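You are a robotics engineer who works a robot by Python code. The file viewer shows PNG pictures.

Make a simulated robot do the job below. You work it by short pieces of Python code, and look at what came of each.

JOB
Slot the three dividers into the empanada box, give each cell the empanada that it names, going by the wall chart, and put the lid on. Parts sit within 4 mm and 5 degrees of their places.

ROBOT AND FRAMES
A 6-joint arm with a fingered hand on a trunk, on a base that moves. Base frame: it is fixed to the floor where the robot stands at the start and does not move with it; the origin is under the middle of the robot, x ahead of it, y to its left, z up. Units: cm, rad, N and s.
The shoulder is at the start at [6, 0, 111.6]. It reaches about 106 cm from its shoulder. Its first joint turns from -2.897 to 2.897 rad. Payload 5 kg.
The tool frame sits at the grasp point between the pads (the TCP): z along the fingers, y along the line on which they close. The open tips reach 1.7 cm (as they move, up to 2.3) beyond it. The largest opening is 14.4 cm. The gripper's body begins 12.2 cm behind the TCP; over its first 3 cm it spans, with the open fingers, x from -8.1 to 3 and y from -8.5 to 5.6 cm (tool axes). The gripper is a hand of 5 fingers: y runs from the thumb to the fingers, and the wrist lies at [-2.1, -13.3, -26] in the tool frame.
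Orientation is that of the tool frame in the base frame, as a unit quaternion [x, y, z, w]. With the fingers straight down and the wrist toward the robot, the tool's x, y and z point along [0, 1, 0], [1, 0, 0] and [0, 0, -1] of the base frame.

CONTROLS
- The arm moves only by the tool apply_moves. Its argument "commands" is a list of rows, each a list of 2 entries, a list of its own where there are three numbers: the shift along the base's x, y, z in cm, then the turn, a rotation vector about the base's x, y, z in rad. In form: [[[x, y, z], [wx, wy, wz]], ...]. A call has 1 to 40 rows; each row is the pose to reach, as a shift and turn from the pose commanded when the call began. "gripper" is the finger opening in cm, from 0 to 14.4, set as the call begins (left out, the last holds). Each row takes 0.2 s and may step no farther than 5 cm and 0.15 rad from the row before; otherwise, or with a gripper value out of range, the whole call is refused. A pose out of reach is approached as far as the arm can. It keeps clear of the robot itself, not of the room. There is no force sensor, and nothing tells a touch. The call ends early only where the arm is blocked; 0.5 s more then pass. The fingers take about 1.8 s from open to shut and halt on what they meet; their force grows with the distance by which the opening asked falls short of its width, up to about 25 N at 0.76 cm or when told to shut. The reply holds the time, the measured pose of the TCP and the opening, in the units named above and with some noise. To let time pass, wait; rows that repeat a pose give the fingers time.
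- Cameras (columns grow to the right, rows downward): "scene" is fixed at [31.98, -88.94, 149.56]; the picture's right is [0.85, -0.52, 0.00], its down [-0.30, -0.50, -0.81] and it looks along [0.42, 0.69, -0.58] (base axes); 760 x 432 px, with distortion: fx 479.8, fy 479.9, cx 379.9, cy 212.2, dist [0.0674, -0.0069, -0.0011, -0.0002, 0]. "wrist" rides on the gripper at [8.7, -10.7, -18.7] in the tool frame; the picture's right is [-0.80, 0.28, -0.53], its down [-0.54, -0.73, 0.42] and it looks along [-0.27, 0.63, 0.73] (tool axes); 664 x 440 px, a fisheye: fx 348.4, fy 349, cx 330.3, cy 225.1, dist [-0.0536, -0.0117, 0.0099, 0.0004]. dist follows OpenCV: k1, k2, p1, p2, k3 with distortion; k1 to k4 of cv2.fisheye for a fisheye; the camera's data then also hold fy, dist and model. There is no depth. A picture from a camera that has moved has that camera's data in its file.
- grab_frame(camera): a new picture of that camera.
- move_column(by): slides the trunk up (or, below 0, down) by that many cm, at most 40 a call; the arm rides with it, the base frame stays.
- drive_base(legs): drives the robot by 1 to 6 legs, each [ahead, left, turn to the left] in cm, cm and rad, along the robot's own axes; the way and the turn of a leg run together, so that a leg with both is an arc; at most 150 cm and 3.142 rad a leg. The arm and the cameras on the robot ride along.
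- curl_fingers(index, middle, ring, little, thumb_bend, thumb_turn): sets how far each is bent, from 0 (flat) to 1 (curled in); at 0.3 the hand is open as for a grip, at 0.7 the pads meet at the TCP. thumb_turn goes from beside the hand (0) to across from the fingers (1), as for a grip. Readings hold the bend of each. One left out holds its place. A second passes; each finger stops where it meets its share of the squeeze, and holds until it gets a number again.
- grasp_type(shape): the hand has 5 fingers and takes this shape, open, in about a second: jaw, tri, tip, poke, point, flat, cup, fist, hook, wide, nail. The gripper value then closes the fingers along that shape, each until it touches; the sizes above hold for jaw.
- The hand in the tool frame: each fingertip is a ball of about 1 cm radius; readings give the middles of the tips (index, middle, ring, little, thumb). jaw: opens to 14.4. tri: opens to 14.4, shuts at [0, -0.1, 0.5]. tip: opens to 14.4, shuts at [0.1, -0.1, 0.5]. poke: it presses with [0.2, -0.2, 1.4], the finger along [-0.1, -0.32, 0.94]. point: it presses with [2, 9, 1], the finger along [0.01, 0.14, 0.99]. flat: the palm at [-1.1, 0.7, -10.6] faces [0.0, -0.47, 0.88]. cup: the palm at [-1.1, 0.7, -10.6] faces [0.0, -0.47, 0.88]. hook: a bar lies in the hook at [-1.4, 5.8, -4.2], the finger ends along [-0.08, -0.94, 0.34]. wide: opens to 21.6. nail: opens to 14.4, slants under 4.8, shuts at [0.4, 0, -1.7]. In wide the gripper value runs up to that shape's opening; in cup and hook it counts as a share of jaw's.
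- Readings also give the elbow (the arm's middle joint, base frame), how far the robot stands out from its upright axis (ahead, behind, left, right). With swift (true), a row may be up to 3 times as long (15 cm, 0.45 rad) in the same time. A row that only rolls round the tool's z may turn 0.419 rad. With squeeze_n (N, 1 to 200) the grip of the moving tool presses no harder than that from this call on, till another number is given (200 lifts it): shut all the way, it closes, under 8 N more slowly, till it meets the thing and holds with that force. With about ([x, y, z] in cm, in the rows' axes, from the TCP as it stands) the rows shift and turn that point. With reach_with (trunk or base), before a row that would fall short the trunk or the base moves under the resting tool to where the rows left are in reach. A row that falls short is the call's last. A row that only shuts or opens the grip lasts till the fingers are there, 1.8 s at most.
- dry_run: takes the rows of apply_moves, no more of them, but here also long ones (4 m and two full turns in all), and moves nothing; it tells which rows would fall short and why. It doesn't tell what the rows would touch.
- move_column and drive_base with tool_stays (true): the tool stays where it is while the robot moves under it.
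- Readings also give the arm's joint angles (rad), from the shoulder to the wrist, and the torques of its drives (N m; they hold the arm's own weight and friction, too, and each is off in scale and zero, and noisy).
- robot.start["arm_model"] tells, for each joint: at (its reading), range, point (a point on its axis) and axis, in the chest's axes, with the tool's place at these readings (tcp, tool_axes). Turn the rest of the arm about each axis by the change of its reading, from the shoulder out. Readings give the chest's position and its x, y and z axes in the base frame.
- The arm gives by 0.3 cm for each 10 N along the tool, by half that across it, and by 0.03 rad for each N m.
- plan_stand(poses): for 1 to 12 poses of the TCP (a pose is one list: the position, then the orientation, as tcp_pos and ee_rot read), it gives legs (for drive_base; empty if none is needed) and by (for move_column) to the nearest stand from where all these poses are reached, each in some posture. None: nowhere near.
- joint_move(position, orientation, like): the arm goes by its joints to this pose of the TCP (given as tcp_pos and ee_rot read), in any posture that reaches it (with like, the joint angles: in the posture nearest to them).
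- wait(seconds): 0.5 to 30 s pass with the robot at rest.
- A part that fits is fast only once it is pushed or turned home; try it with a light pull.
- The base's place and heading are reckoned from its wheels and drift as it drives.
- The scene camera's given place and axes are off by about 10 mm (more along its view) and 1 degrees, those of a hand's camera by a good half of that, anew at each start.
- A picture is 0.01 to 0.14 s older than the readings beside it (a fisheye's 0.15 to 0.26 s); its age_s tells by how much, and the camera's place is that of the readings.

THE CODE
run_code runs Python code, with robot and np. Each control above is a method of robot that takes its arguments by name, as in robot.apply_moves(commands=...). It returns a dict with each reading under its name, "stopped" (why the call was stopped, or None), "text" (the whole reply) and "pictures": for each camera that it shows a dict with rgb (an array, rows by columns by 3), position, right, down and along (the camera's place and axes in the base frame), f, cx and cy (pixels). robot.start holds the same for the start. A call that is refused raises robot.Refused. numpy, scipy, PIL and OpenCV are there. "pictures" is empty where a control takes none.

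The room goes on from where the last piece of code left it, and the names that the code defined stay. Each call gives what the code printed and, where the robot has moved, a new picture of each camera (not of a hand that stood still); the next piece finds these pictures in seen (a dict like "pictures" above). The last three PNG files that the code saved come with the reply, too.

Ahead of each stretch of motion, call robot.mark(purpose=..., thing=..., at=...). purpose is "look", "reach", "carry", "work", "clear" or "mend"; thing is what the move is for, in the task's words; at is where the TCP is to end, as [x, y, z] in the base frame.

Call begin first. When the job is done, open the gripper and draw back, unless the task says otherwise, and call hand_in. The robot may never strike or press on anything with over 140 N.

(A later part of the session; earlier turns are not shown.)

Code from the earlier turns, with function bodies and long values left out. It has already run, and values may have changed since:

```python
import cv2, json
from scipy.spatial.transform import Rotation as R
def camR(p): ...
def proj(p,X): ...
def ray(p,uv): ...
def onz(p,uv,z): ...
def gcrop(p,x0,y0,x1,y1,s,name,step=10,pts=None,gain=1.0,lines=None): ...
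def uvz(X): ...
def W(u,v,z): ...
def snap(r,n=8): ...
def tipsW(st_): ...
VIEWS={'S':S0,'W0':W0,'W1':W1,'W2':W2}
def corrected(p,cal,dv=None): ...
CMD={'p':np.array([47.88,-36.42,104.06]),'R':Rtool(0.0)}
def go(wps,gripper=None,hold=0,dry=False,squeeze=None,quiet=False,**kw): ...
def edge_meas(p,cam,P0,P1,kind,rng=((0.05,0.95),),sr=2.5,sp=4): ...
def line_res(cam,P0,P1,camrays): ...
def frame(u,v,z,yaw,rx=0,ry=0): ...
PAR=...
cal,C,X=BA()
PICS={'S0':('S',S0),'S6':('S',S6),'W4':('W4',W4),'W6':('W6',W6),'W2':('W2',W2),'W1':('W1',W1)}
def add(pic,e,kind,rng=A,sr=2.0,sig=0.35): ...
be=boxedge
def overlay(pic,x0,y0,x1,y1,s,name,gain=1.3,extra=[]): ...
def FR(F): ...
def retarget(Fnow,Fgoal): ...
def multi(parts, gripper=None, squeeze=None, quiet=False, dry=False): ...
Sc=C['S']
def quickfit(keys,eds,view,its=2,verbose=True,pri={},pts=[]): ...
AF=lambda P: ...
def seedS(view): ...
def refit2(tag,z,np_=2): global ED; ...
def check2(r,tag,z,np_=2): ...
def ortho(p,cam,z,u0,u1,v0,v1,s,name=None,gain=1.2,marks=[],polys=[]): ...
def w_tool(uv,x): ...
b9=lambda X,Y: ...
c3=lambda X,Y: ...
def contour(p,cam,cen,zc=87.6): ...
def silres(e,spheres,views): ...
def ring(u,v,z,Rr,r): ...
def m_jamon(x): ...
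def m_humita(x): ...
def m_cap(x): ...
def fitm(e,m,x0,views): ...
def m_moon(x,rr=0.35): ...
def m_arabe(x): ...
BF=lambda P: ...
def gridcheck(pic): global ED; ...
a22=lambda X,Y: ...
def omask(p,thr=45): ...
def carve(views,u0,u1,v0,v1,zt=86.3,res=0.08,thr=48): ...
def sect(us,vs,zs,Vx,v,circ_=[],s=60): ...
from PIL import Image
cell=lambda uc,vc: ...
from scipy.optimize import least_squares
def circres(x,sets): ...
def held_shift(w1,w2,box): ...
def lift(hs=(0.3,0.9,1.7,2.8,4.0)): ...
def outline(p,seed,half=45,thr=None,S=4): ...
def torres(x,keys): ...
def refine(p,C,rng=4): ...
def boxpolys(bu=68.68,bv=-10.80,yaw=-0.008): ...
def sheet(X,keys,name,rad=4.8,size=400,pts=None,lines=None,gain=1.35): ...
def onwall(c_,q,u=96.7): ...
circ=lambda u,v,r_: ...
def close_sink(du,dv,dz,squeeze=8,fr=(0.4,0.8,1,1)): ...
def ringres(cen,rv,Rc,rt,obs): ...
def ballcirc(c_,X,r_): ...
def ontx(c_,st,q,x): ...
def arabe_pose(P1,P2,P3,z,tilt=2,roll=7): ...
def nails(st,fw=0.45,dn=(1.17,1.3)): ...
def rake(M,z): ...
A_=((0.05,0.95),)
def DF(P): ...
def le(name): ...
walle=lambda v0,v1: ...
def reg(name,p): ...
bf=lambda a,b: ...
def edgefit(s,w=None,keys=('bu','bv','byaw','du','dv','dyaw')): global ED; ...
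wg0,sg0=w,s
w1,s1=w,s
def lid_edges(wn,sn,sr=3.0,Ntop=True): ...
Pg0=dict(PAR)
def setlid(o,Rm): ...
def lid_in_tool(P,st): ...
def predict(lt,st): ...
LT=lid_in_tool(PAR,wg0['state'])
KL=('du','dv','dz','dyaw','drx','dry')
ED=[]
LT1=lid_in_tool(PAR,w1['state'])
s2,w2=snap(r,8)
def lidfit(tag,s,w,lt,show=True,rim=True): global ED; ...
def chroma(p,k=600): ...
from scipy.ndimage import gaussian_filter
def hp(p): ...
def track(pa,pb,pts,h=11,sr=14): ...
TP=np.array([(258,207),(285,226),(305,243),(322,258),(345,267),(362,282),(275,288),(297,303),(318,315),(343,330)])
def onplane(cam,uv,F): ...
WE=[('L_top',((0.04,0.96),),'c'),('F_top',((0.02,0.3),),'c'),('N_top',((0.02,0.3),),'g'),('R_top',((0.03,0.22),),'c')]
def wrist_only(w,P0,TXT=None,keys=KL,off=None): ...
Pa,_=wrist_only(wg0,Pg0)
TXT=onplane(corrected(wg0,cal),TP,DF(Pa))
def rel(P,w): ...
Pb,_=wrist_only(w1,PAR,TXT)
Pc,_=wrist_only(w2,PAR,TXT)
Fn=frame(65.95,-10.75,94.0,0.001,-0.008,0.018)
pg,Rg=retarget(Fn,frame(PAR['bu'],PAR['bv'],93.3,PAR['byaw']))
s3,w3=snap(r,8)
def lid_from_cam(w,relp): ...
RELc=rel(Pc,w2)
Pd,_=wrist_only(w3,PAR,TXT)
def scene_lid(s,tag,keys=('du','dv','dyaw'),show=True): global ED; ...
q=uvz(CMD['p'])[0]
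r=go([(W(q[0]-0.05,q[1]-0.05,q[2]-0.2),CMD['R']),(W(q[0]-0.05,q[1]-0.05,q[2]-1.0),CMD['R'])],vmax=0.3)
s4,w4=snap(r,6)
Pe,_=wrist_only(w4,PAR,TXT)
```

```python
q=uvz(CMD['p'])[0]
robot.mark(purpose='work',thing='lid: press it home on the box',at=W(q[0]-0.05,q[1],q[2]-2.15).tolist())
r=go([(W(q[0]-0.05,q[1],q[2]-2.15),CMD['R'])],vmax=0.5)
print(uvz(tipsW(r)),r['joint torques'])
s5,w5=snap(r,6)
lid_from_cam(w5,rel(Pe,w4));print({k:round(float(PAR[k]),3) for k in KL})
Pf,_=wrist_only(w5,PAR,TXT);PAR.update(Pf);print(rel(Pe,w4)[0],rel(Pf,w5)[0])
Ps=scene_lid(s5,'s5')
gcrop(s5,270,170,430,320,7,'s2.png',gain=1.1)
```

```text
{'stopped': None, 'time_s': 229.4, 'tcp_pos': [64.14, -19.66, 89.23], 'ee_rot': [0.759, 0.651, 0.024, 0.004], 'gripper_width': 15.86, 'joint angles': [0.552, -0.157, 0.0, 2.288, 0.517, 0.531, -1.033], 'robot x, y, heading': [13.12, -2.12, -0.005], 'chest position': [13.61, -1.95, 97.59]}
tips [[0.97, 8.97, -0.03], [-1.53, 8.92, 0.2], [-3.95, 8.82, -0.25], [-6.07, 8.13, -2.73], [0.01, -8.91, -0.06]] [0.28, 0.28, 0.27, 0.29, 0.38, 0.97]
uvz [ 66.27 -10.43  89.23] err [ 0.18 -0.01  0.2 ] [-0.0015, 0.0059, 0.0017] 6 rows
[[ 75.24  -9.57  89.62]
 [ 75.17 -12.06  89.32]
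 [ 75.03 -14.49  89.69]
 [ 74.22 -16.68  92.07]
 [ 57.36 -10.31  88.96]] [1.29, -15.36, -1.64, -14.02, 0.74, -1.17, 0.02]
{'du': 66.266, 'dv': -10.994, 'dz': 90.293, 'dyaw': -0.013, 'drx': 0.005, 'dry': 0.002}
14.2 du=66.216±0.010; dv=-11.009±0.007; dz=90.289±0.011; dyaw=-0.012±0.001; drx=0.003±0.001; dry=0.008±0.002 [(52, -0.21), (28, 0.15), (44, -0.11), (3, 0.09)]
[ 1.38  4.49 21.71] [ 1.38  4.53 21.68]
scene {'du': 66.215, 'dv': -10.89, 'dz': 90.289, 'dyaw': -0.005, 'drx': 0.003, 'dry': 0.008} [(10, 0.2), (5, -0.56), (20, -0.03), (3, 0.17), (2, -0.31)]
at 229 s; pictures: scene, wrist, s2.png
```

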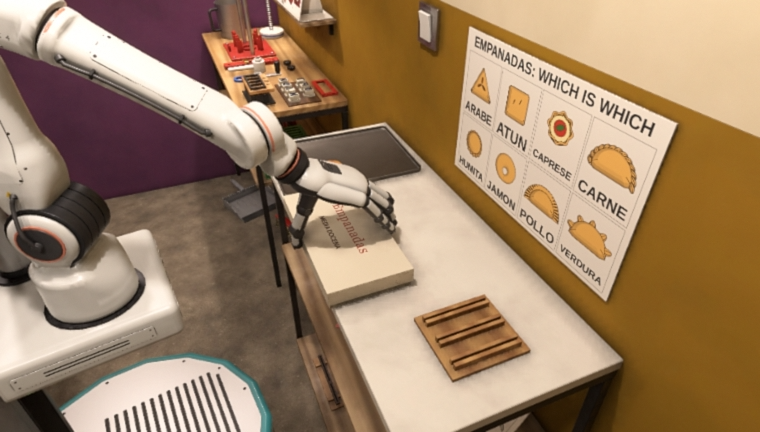

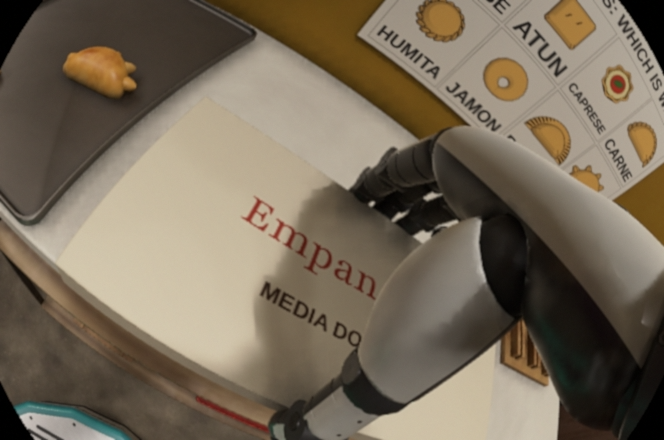

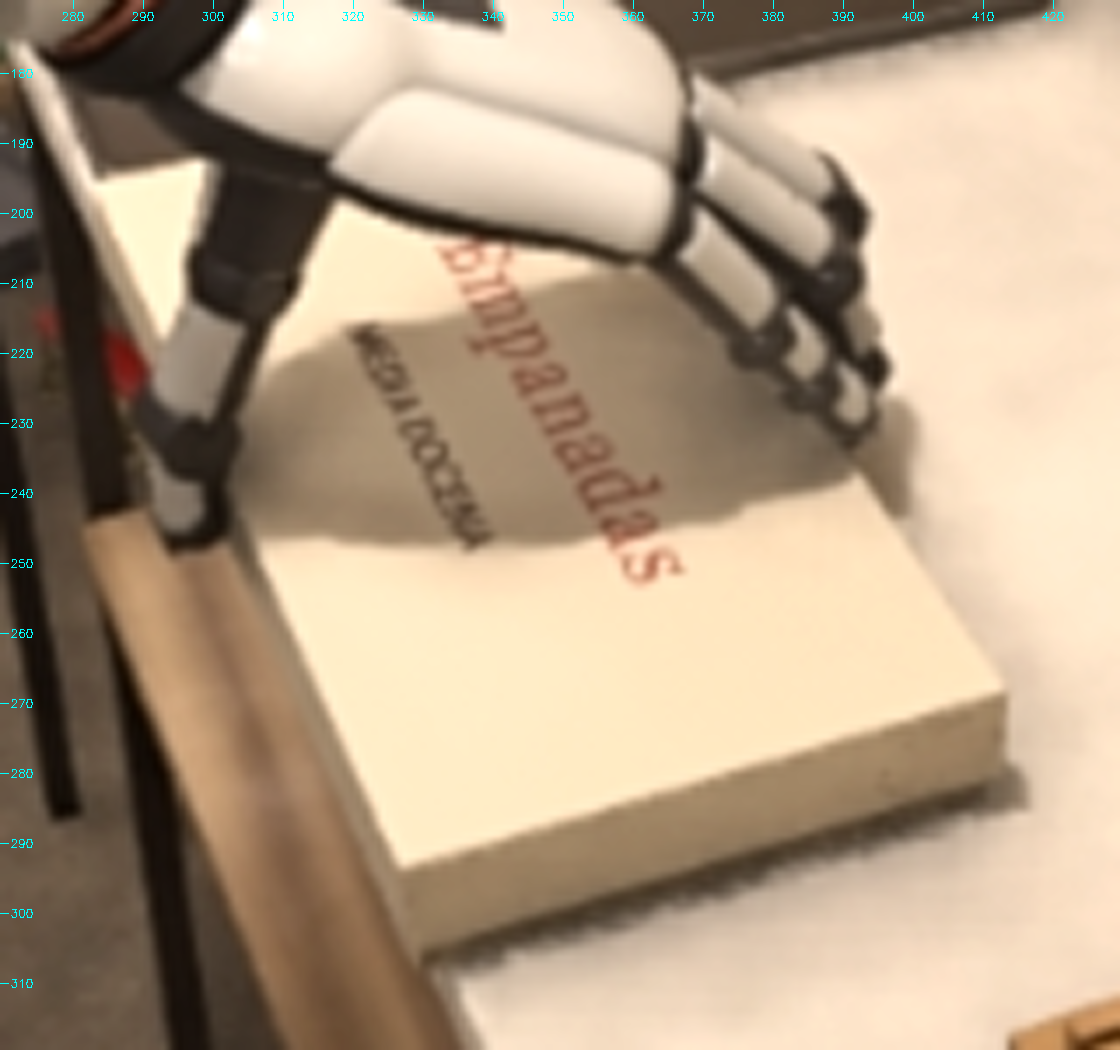

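```python
q=uvz(CMD['p'])[0]
robot.mark(purpose='work',thing='closed box: slide it back from the table edge and press the lid home',at=W(q[0]+2.6,q[1],q[2]-0.2).tolist())
Rk=CMD['R']
r=multi([([(W(q[0]+0.3,q[1],q[2]+0.2),Rk),(W(q[0]+2.75,q[1],q[2]+0.2),Rk)],dict(vmax=0.5)),
         ([(W(q[0]+2.55,q[1],q[2]-0.2),Rk)],dict(vmax=0.25))])
print(uvz(tipsW(r)),r['joint torques'])
s6,w6=snap(r,6)
lid_from_cam(w6,rel(Pf,w5));print({k:round(float(PAR[k]),3) for k in KL})
Ph,_=wrist_only(w6,PAR,TXT);PAR.update(Ph);print(rel(Pf,w5)[0],rel(Ph,w6)[0])
Ps=scene_lid(s6,'s6')
gcrop(s6,280,170,440,320,7,'s2.png',gain=1.1)
```

```text
{'stopped': None, 'time_s': 232.1, 'tcp_pos': [66.68, -20.1, 89.16], 'ee_rot': [0.759, 0.651, 0.026, 0.006], 'gripper_width': 16.1, 'joint angles': [0.525, -0.091, 0.0, 2.227, 0.517, 0.508, -1.005], 'robot x, y, heading': [13.13, -2.12, -0.005], 'chest position': [13.64, -1.94, 97.59]}
tips [[0.97, 8.97, -0.03], [-1.54, 8.96, 0.26], [-3.95, 8.82, -0.25], [-6.07, 8.13, -2.73], [0.1, -8.86, -0.22]] [0.28, 0.28, 0.27, 0.29, 0.16, 0.97]
uvz [ 68.85 -10.5   89.16] err [ 0.19 -0.09  0.33] [-0.0019, 0.0003, 0.0016] 12 rows
[[ 77.82  -9.65  89.61]
 [ 77.79 -12.14  89.24]
 [ 77.6  -14.57  89.66]
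 [ 76.78 -16.75  92.04]
 [ 59.99 -10.3   89.  ]] [1.72, -16.12, -1.4, -13.03, 0.46, -1.16, -0.04]
{'du': 68.763, 'dv': -11.02, 'dz': 90.208, 'dyaw': -0.009, 'drx': 0.004, 'dry': 0.004}
11.8 du=68.759±0.010; dv=-11.013±0.007; dz=90.286±0.012; dyaw=-0.012±0.001; drx=0.004±0.001; dry=0.010±0.002 [(51, -0.11), (28, 0.13), (44, -0.1), (3, 0.16)]
[ 1.38  4.53 21.68] [ 1.41  4.49 21.62]
scene {'du': 68.844, 'dv': -10.874, 'dz': 90.286, 'dyaw': -0.006, 'drx': 0.004, 'dry': 0.01} [(10, 0.22), (5, -0.55), (20, -0.05), (3, 0.17), (3, -0.28)]
at 232 s; pictures: scene, wrist, s2.png
```

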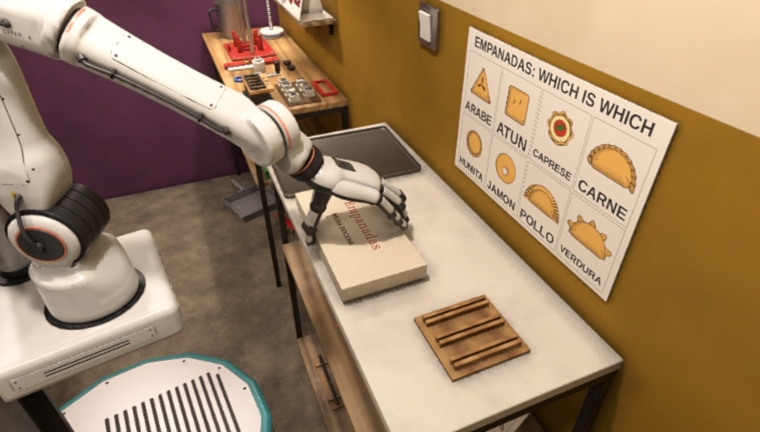

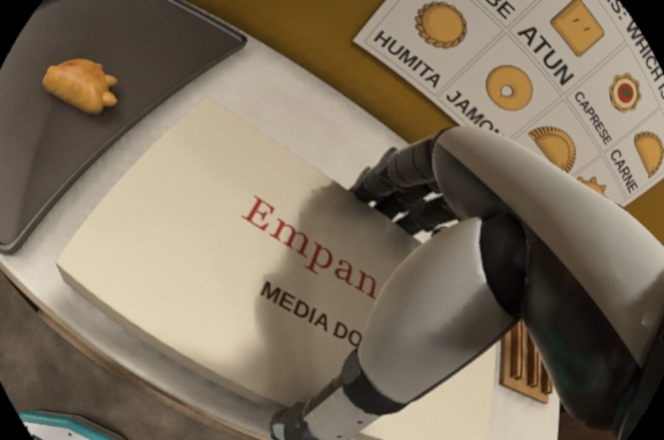

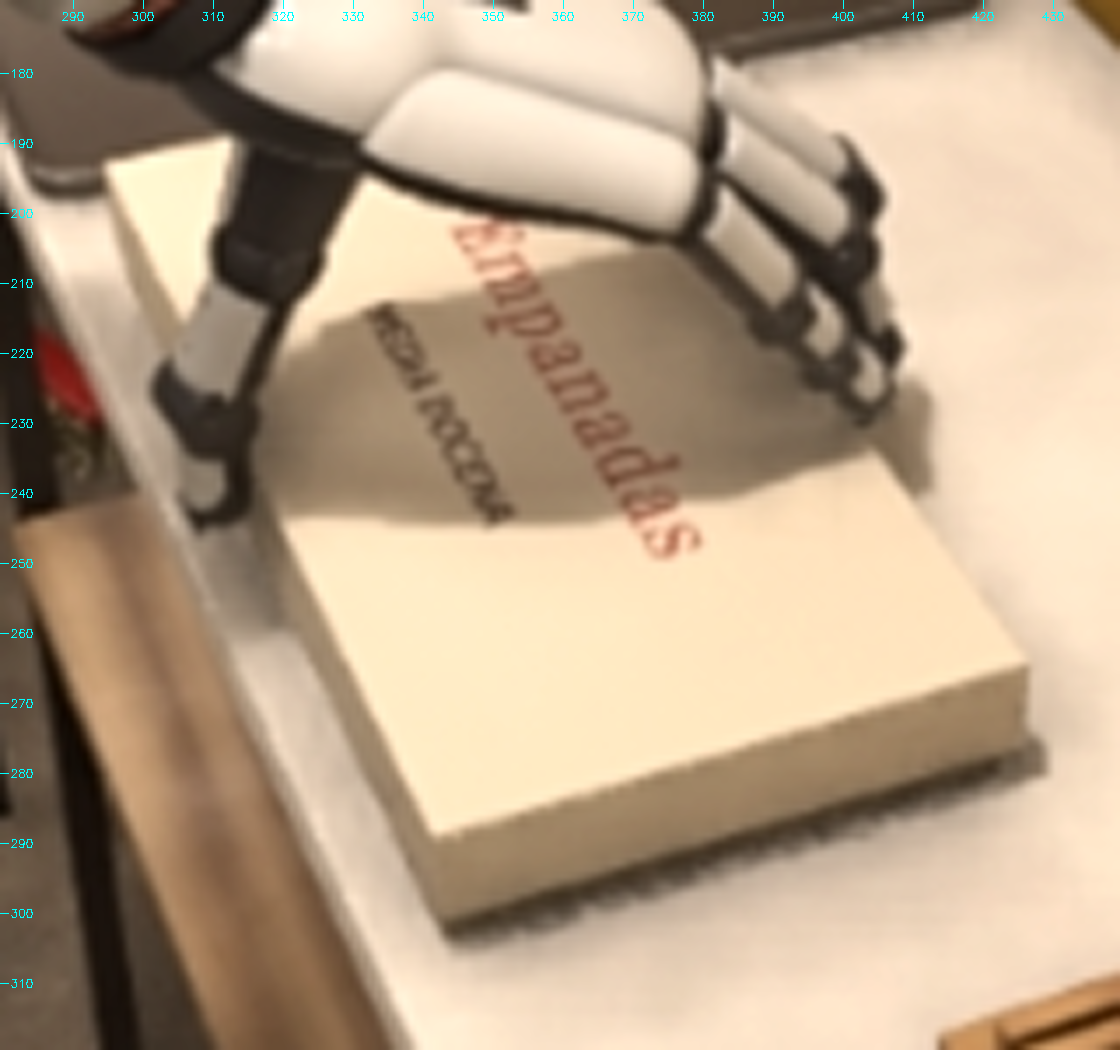

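```python
q=uvz(CMD['p'])[0]
robot.mark(purpose='clear',thing='lid',at=W(q[0]-6,q[1]+2,q[2]+15).tolist())
r=multi([([(W(q[0]+0.05,q[1],q[2]+0.2),Rk)],dict(minrows=3,vmax=0.1,ease=False)),
         ([(W(q[0]+0.1,q[1],q[2]+1.2),Rk)],dict(vmax=0.6,ease=False)),
         ([(W(q[0],q[1],q[2]+5),Rk),(W(q[0]-6,q[1]+2,q[2]+15),Rk)],dict(vmax=3.0))],gripper=19.0,squeeze=200)
print(uvz(tipsW(r)),r['joint torques'])
s7,w7=snap(r,8)
Image.fromarray(np.clip(w7['rgb']*1.2,0,255).astype(np.uint8)).resize((1328,880),Image.LANCZOS).save('w.png')
gcrop(s7,280,170,440,320,7,'s2.png',gain=1.1)
```

```text
{'stopped': None, 'time_s': 236.0, 'tcp_pos': [60.92, -17.19, 104.02], 'ee_rot': [0.759, 0.651, 0.026, 0.007], 'gripper_width': 19.04, 'joint angles': [0.539, -0.4, 0.0, 2.124, 0.124, 0.939, -0.799], 'robot x, y, heading': [13.13, -2.12, -0.005], 'chest position': [13.61, -1.94, 97.59]}
tips [[0.87, 10.44, -1.23], [-1.62, 10.61, -1.1], [-3.87, 10.6, -1.59], [-6.23, 10.2, -4.36], [-0.02, -10.67, -1.12]] [0.21, 0.21, 0.19, 0.08, 0.0, 1.0]
uvz [ 62.73  -8.43 104.02] err [ 0.09 -0.01  0.19] [-0.0034, -0.001, 0.0016] 12 rows
[[ 73.12  -7.73 105.74]
 [ 73.27 -10.22 105.54]
 [ 73.21 -12.48 105.96]
 [ 72.66 -14.92 108.64]
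 [ 52.03  -8.36 104.66]] [0.79, -11.5, -1.88, -18.22, 1.04, -1.67, 0.06]
at 236 s; pictures: scene, wrist, w.png, s2.png
```

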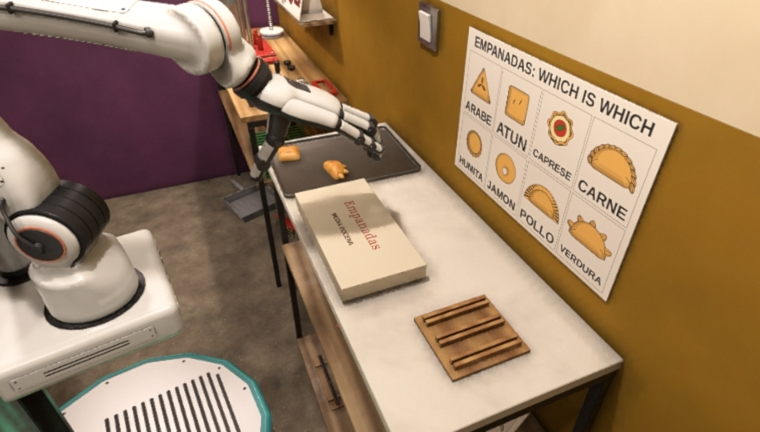

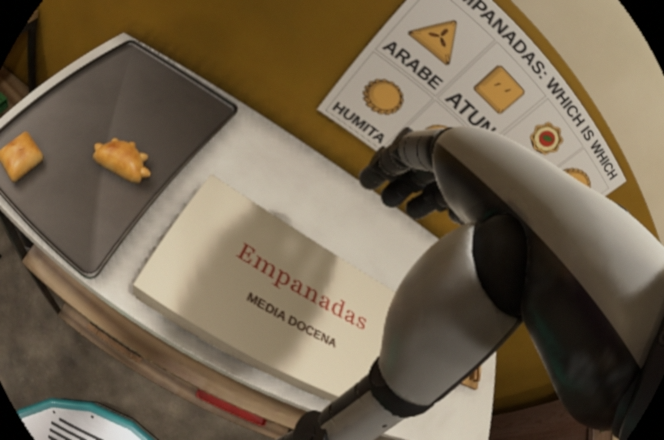

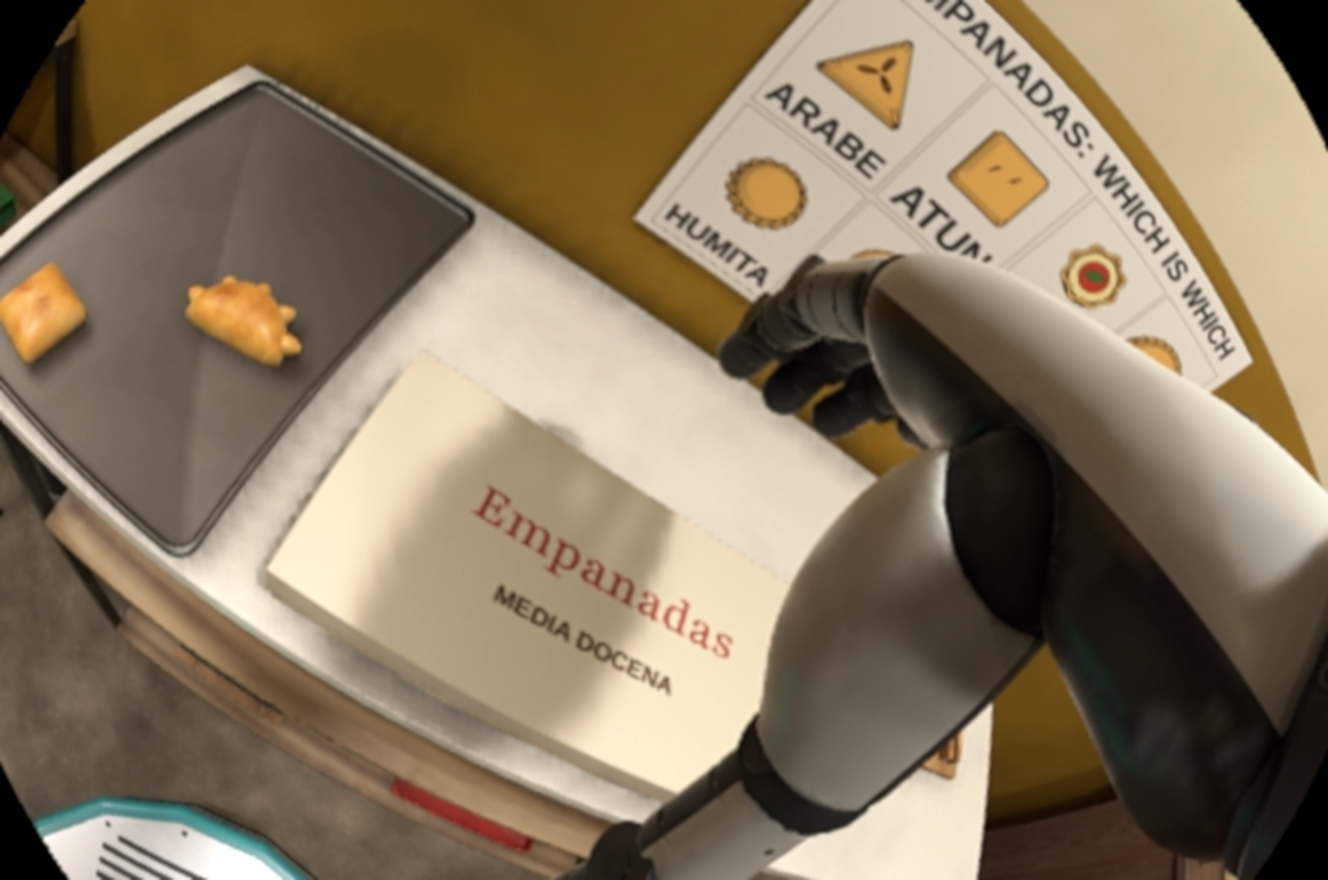

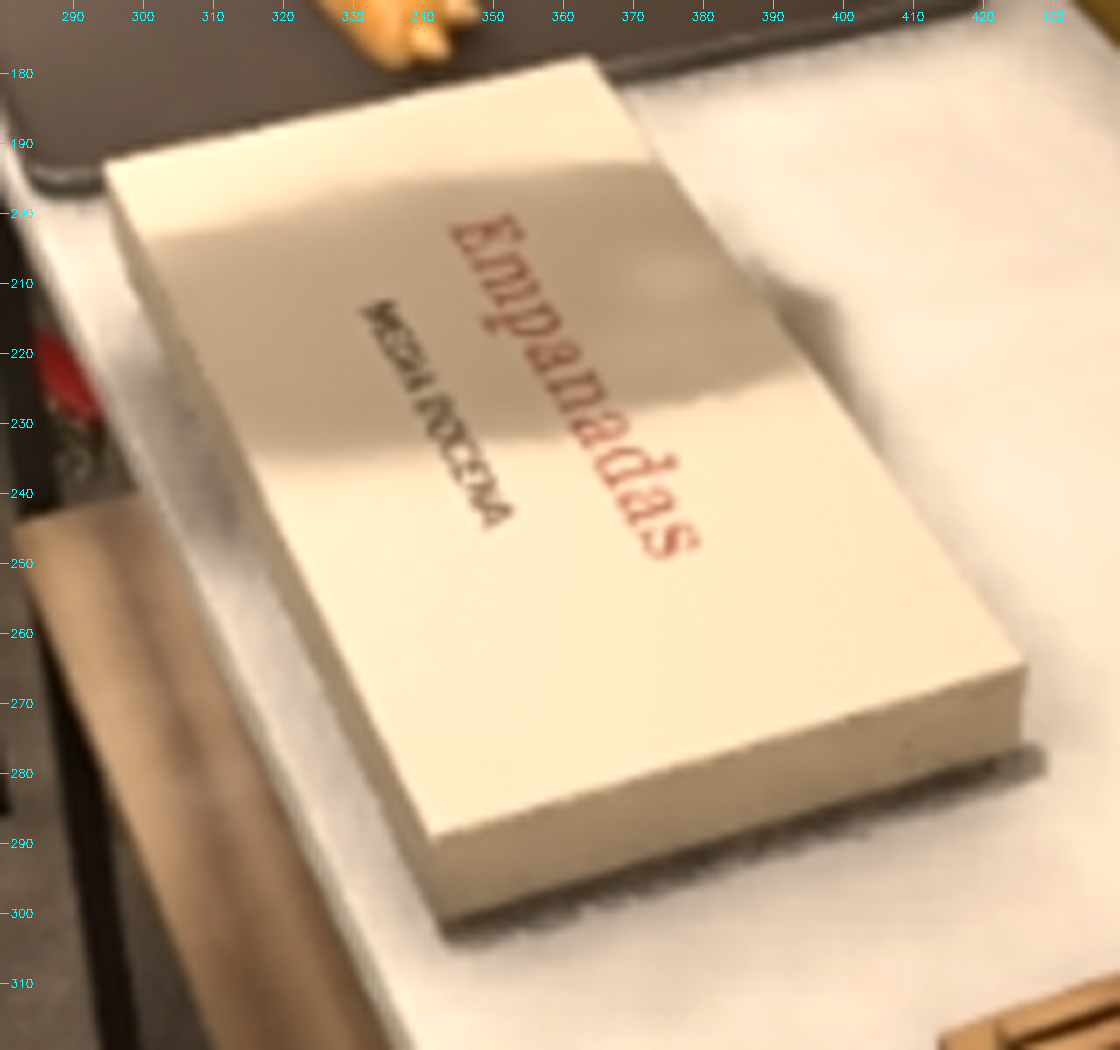

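```python
PAR.update(du=68.78,dv=-10.9,dz=90.33,dyaw=-0.008,drx=0,dry=0)
ED=[];reg('wf',w7);PICS['wfc']=('wf',chroma(w7));PICS['sf']=('S',s7);PICS['sfc']=('S',chroma(s7,400))
add('wfc',le('L_top'),'step',A_,4);add('wfc',le('F_top'),'step',((0.03,0.6),),4);add('wf',le('N_top'),'step',((0.03,0.6),),3)
add('sf',le('N_top'),'step',((0.03,0.15),(0.62,0.97)),2.5);add('sf',le('R_top'),'step',A_,2.5);add('sf',le('L_top'),'step',A_,2.5);add('sf',le('F_top'),'step',((0.02,0.07),(0.15,0.35)),2.5);add('sf',le('R_bot'),'step',((0.05,0.85),),1.5)
quickfit(KL,ED,'wf',its=3)
print('expected top',PAR['zt']+PAR['bh']+0.2)
overlay('sf',280,170,440,320,7,'s.png',gain=1.0)
a=robot.start['pictures']['scene']['rgb'];b=np.clip(s7['rgb'],0,255).astype(np.uint8)
Image.fromarray(np.vstack([a,b])).resize((1140,1296),Image.LANCZOS).save('cmp.png')
```

```text
cost 12.3 dv [ 0.04 -0.05 -0.02] [-0.0017, -0.001, 0.0032]
du=68.855±0.050; dv=-10.657±0.130; dz=90.094±0.114; dyaw=-0.011±0.002; drx=0.007±0.003; dry=0.000±0.005
[('wfc', 30, -0.12), ('wfc', 37, -0.07), ('wf', 46, 0.11), ('sf', 11, -0.13), ('sf', 20, -0.15), ('sf', 16, -0.03), ('sf', 6, 0.1), ('sf', 17, 0.24)]
[]
expected top 90.36182193896296
at 236 s; pictures: s.png, cmp.png
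```

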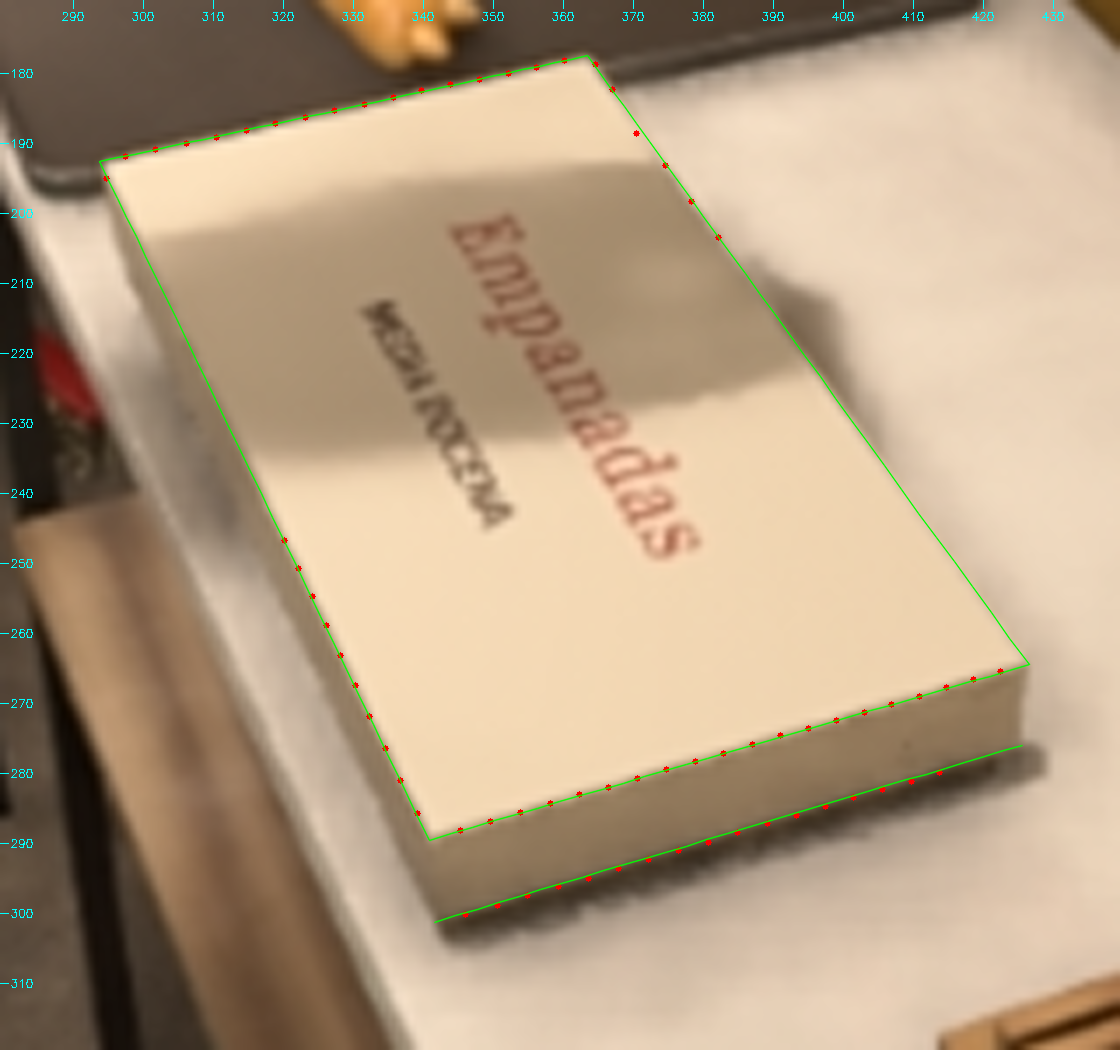

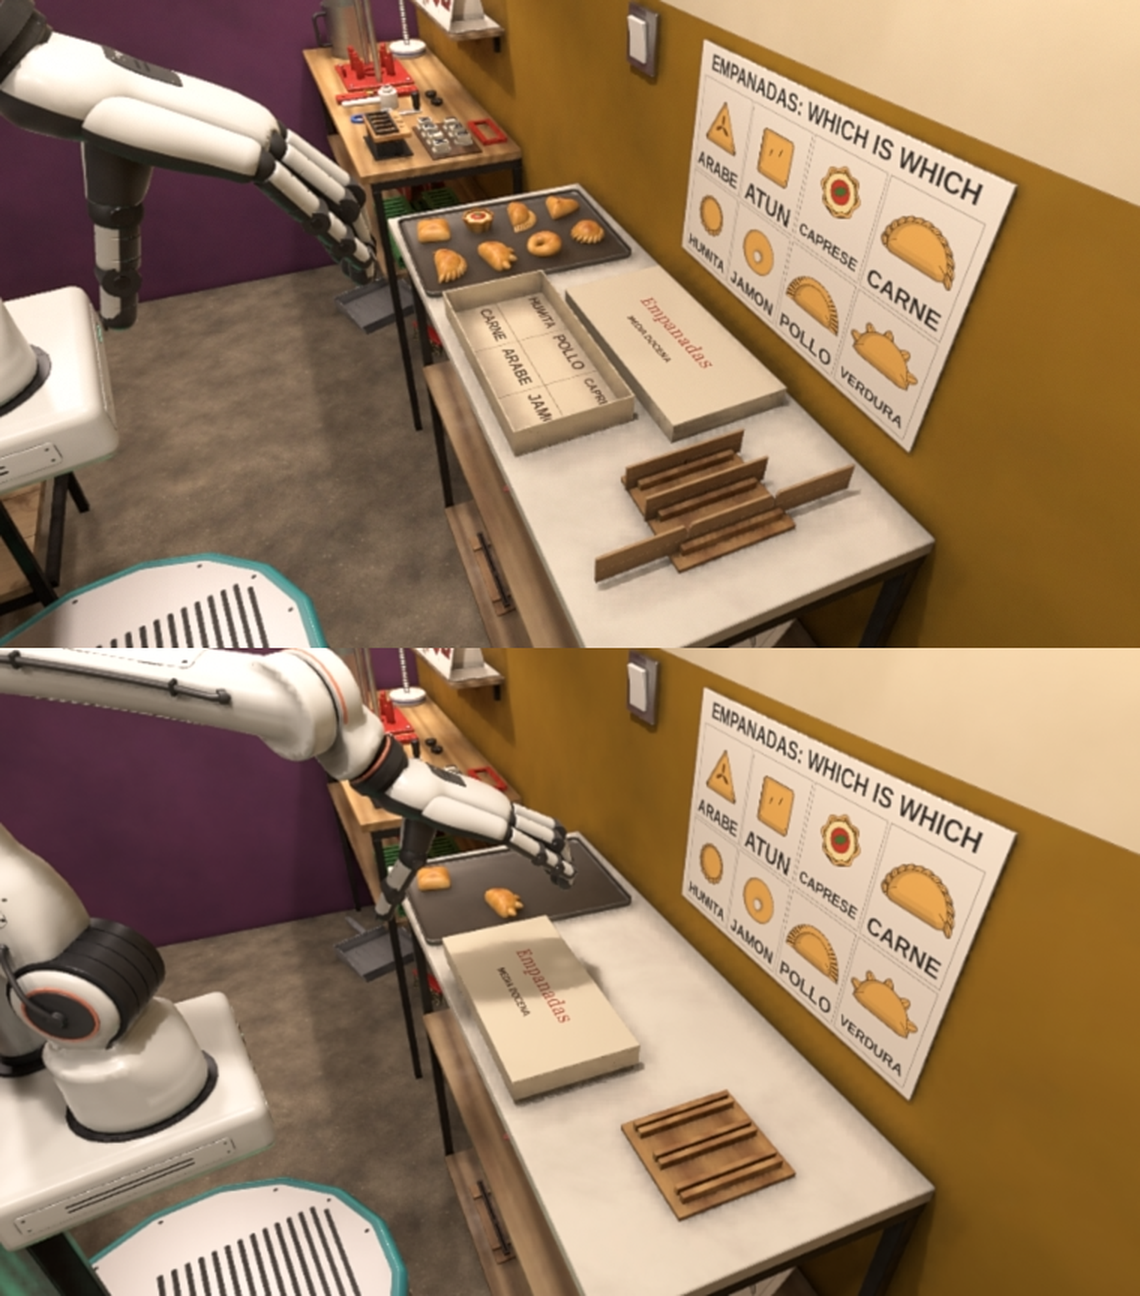

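```python
def blob(im,x0,y0,x1,y1):
    c=im[y0:y1,x0:x1].astype(np.float32);m=((c[...,0]-c[...,2])/(c.sum(2)/3+10)>0.55)&(c[...,0]>110)
    n,l,st_,ce=cv2.connectedComponentsWithStats(m.astype(np.uint8));i=1+np.argmax(st_[1:,4]);ys,xs=np.nonzero(l==i)
    X=uvz(onz(Sc,np.c_[xs+x0,ys+y0].astype(float),87.2))[:,:2];ev,evec=np.linalg.eigh(np.cov(X.T))
    return X.mean(0).round(2),round(float(np.degrees(np.arctan2(evec[1,1],evec[0,1]))%180),1),len(xs)
for nm,bx in(('verdura',(316,156,351,182)),('atun',(274,142,303,165))):
    print(nm,blob(a,*bx),blob(b,*bx))
Image.fromarray(np.vstack([a[125:200,260:430],b[125:200,260:430]])).resize((1190,1050),Image.LANCZOS).save('cmp.png')
```

```text
verdura (array([72.91, 16.57]), 90.2, 367) (array([73.97, 16.5 ]), 87.1, 363)
atun (array([65.41, 28.61]), 79.6, 320) (array([65.42, 28.66]), 80.4, 323)
at 236 s; pictures: cmp.png
```

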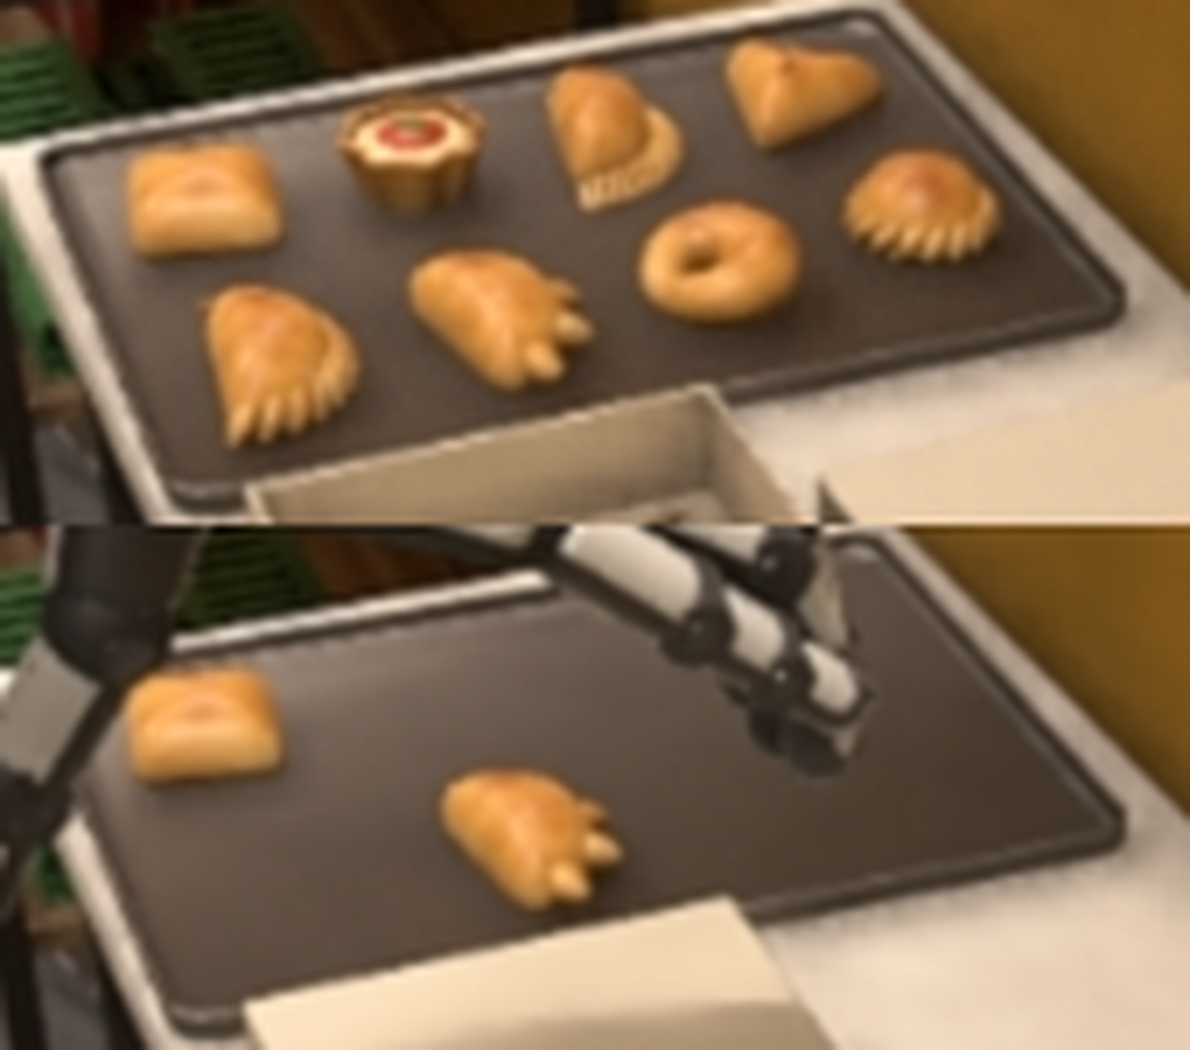

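Request:
hand_in()

```text
Handed in.
```

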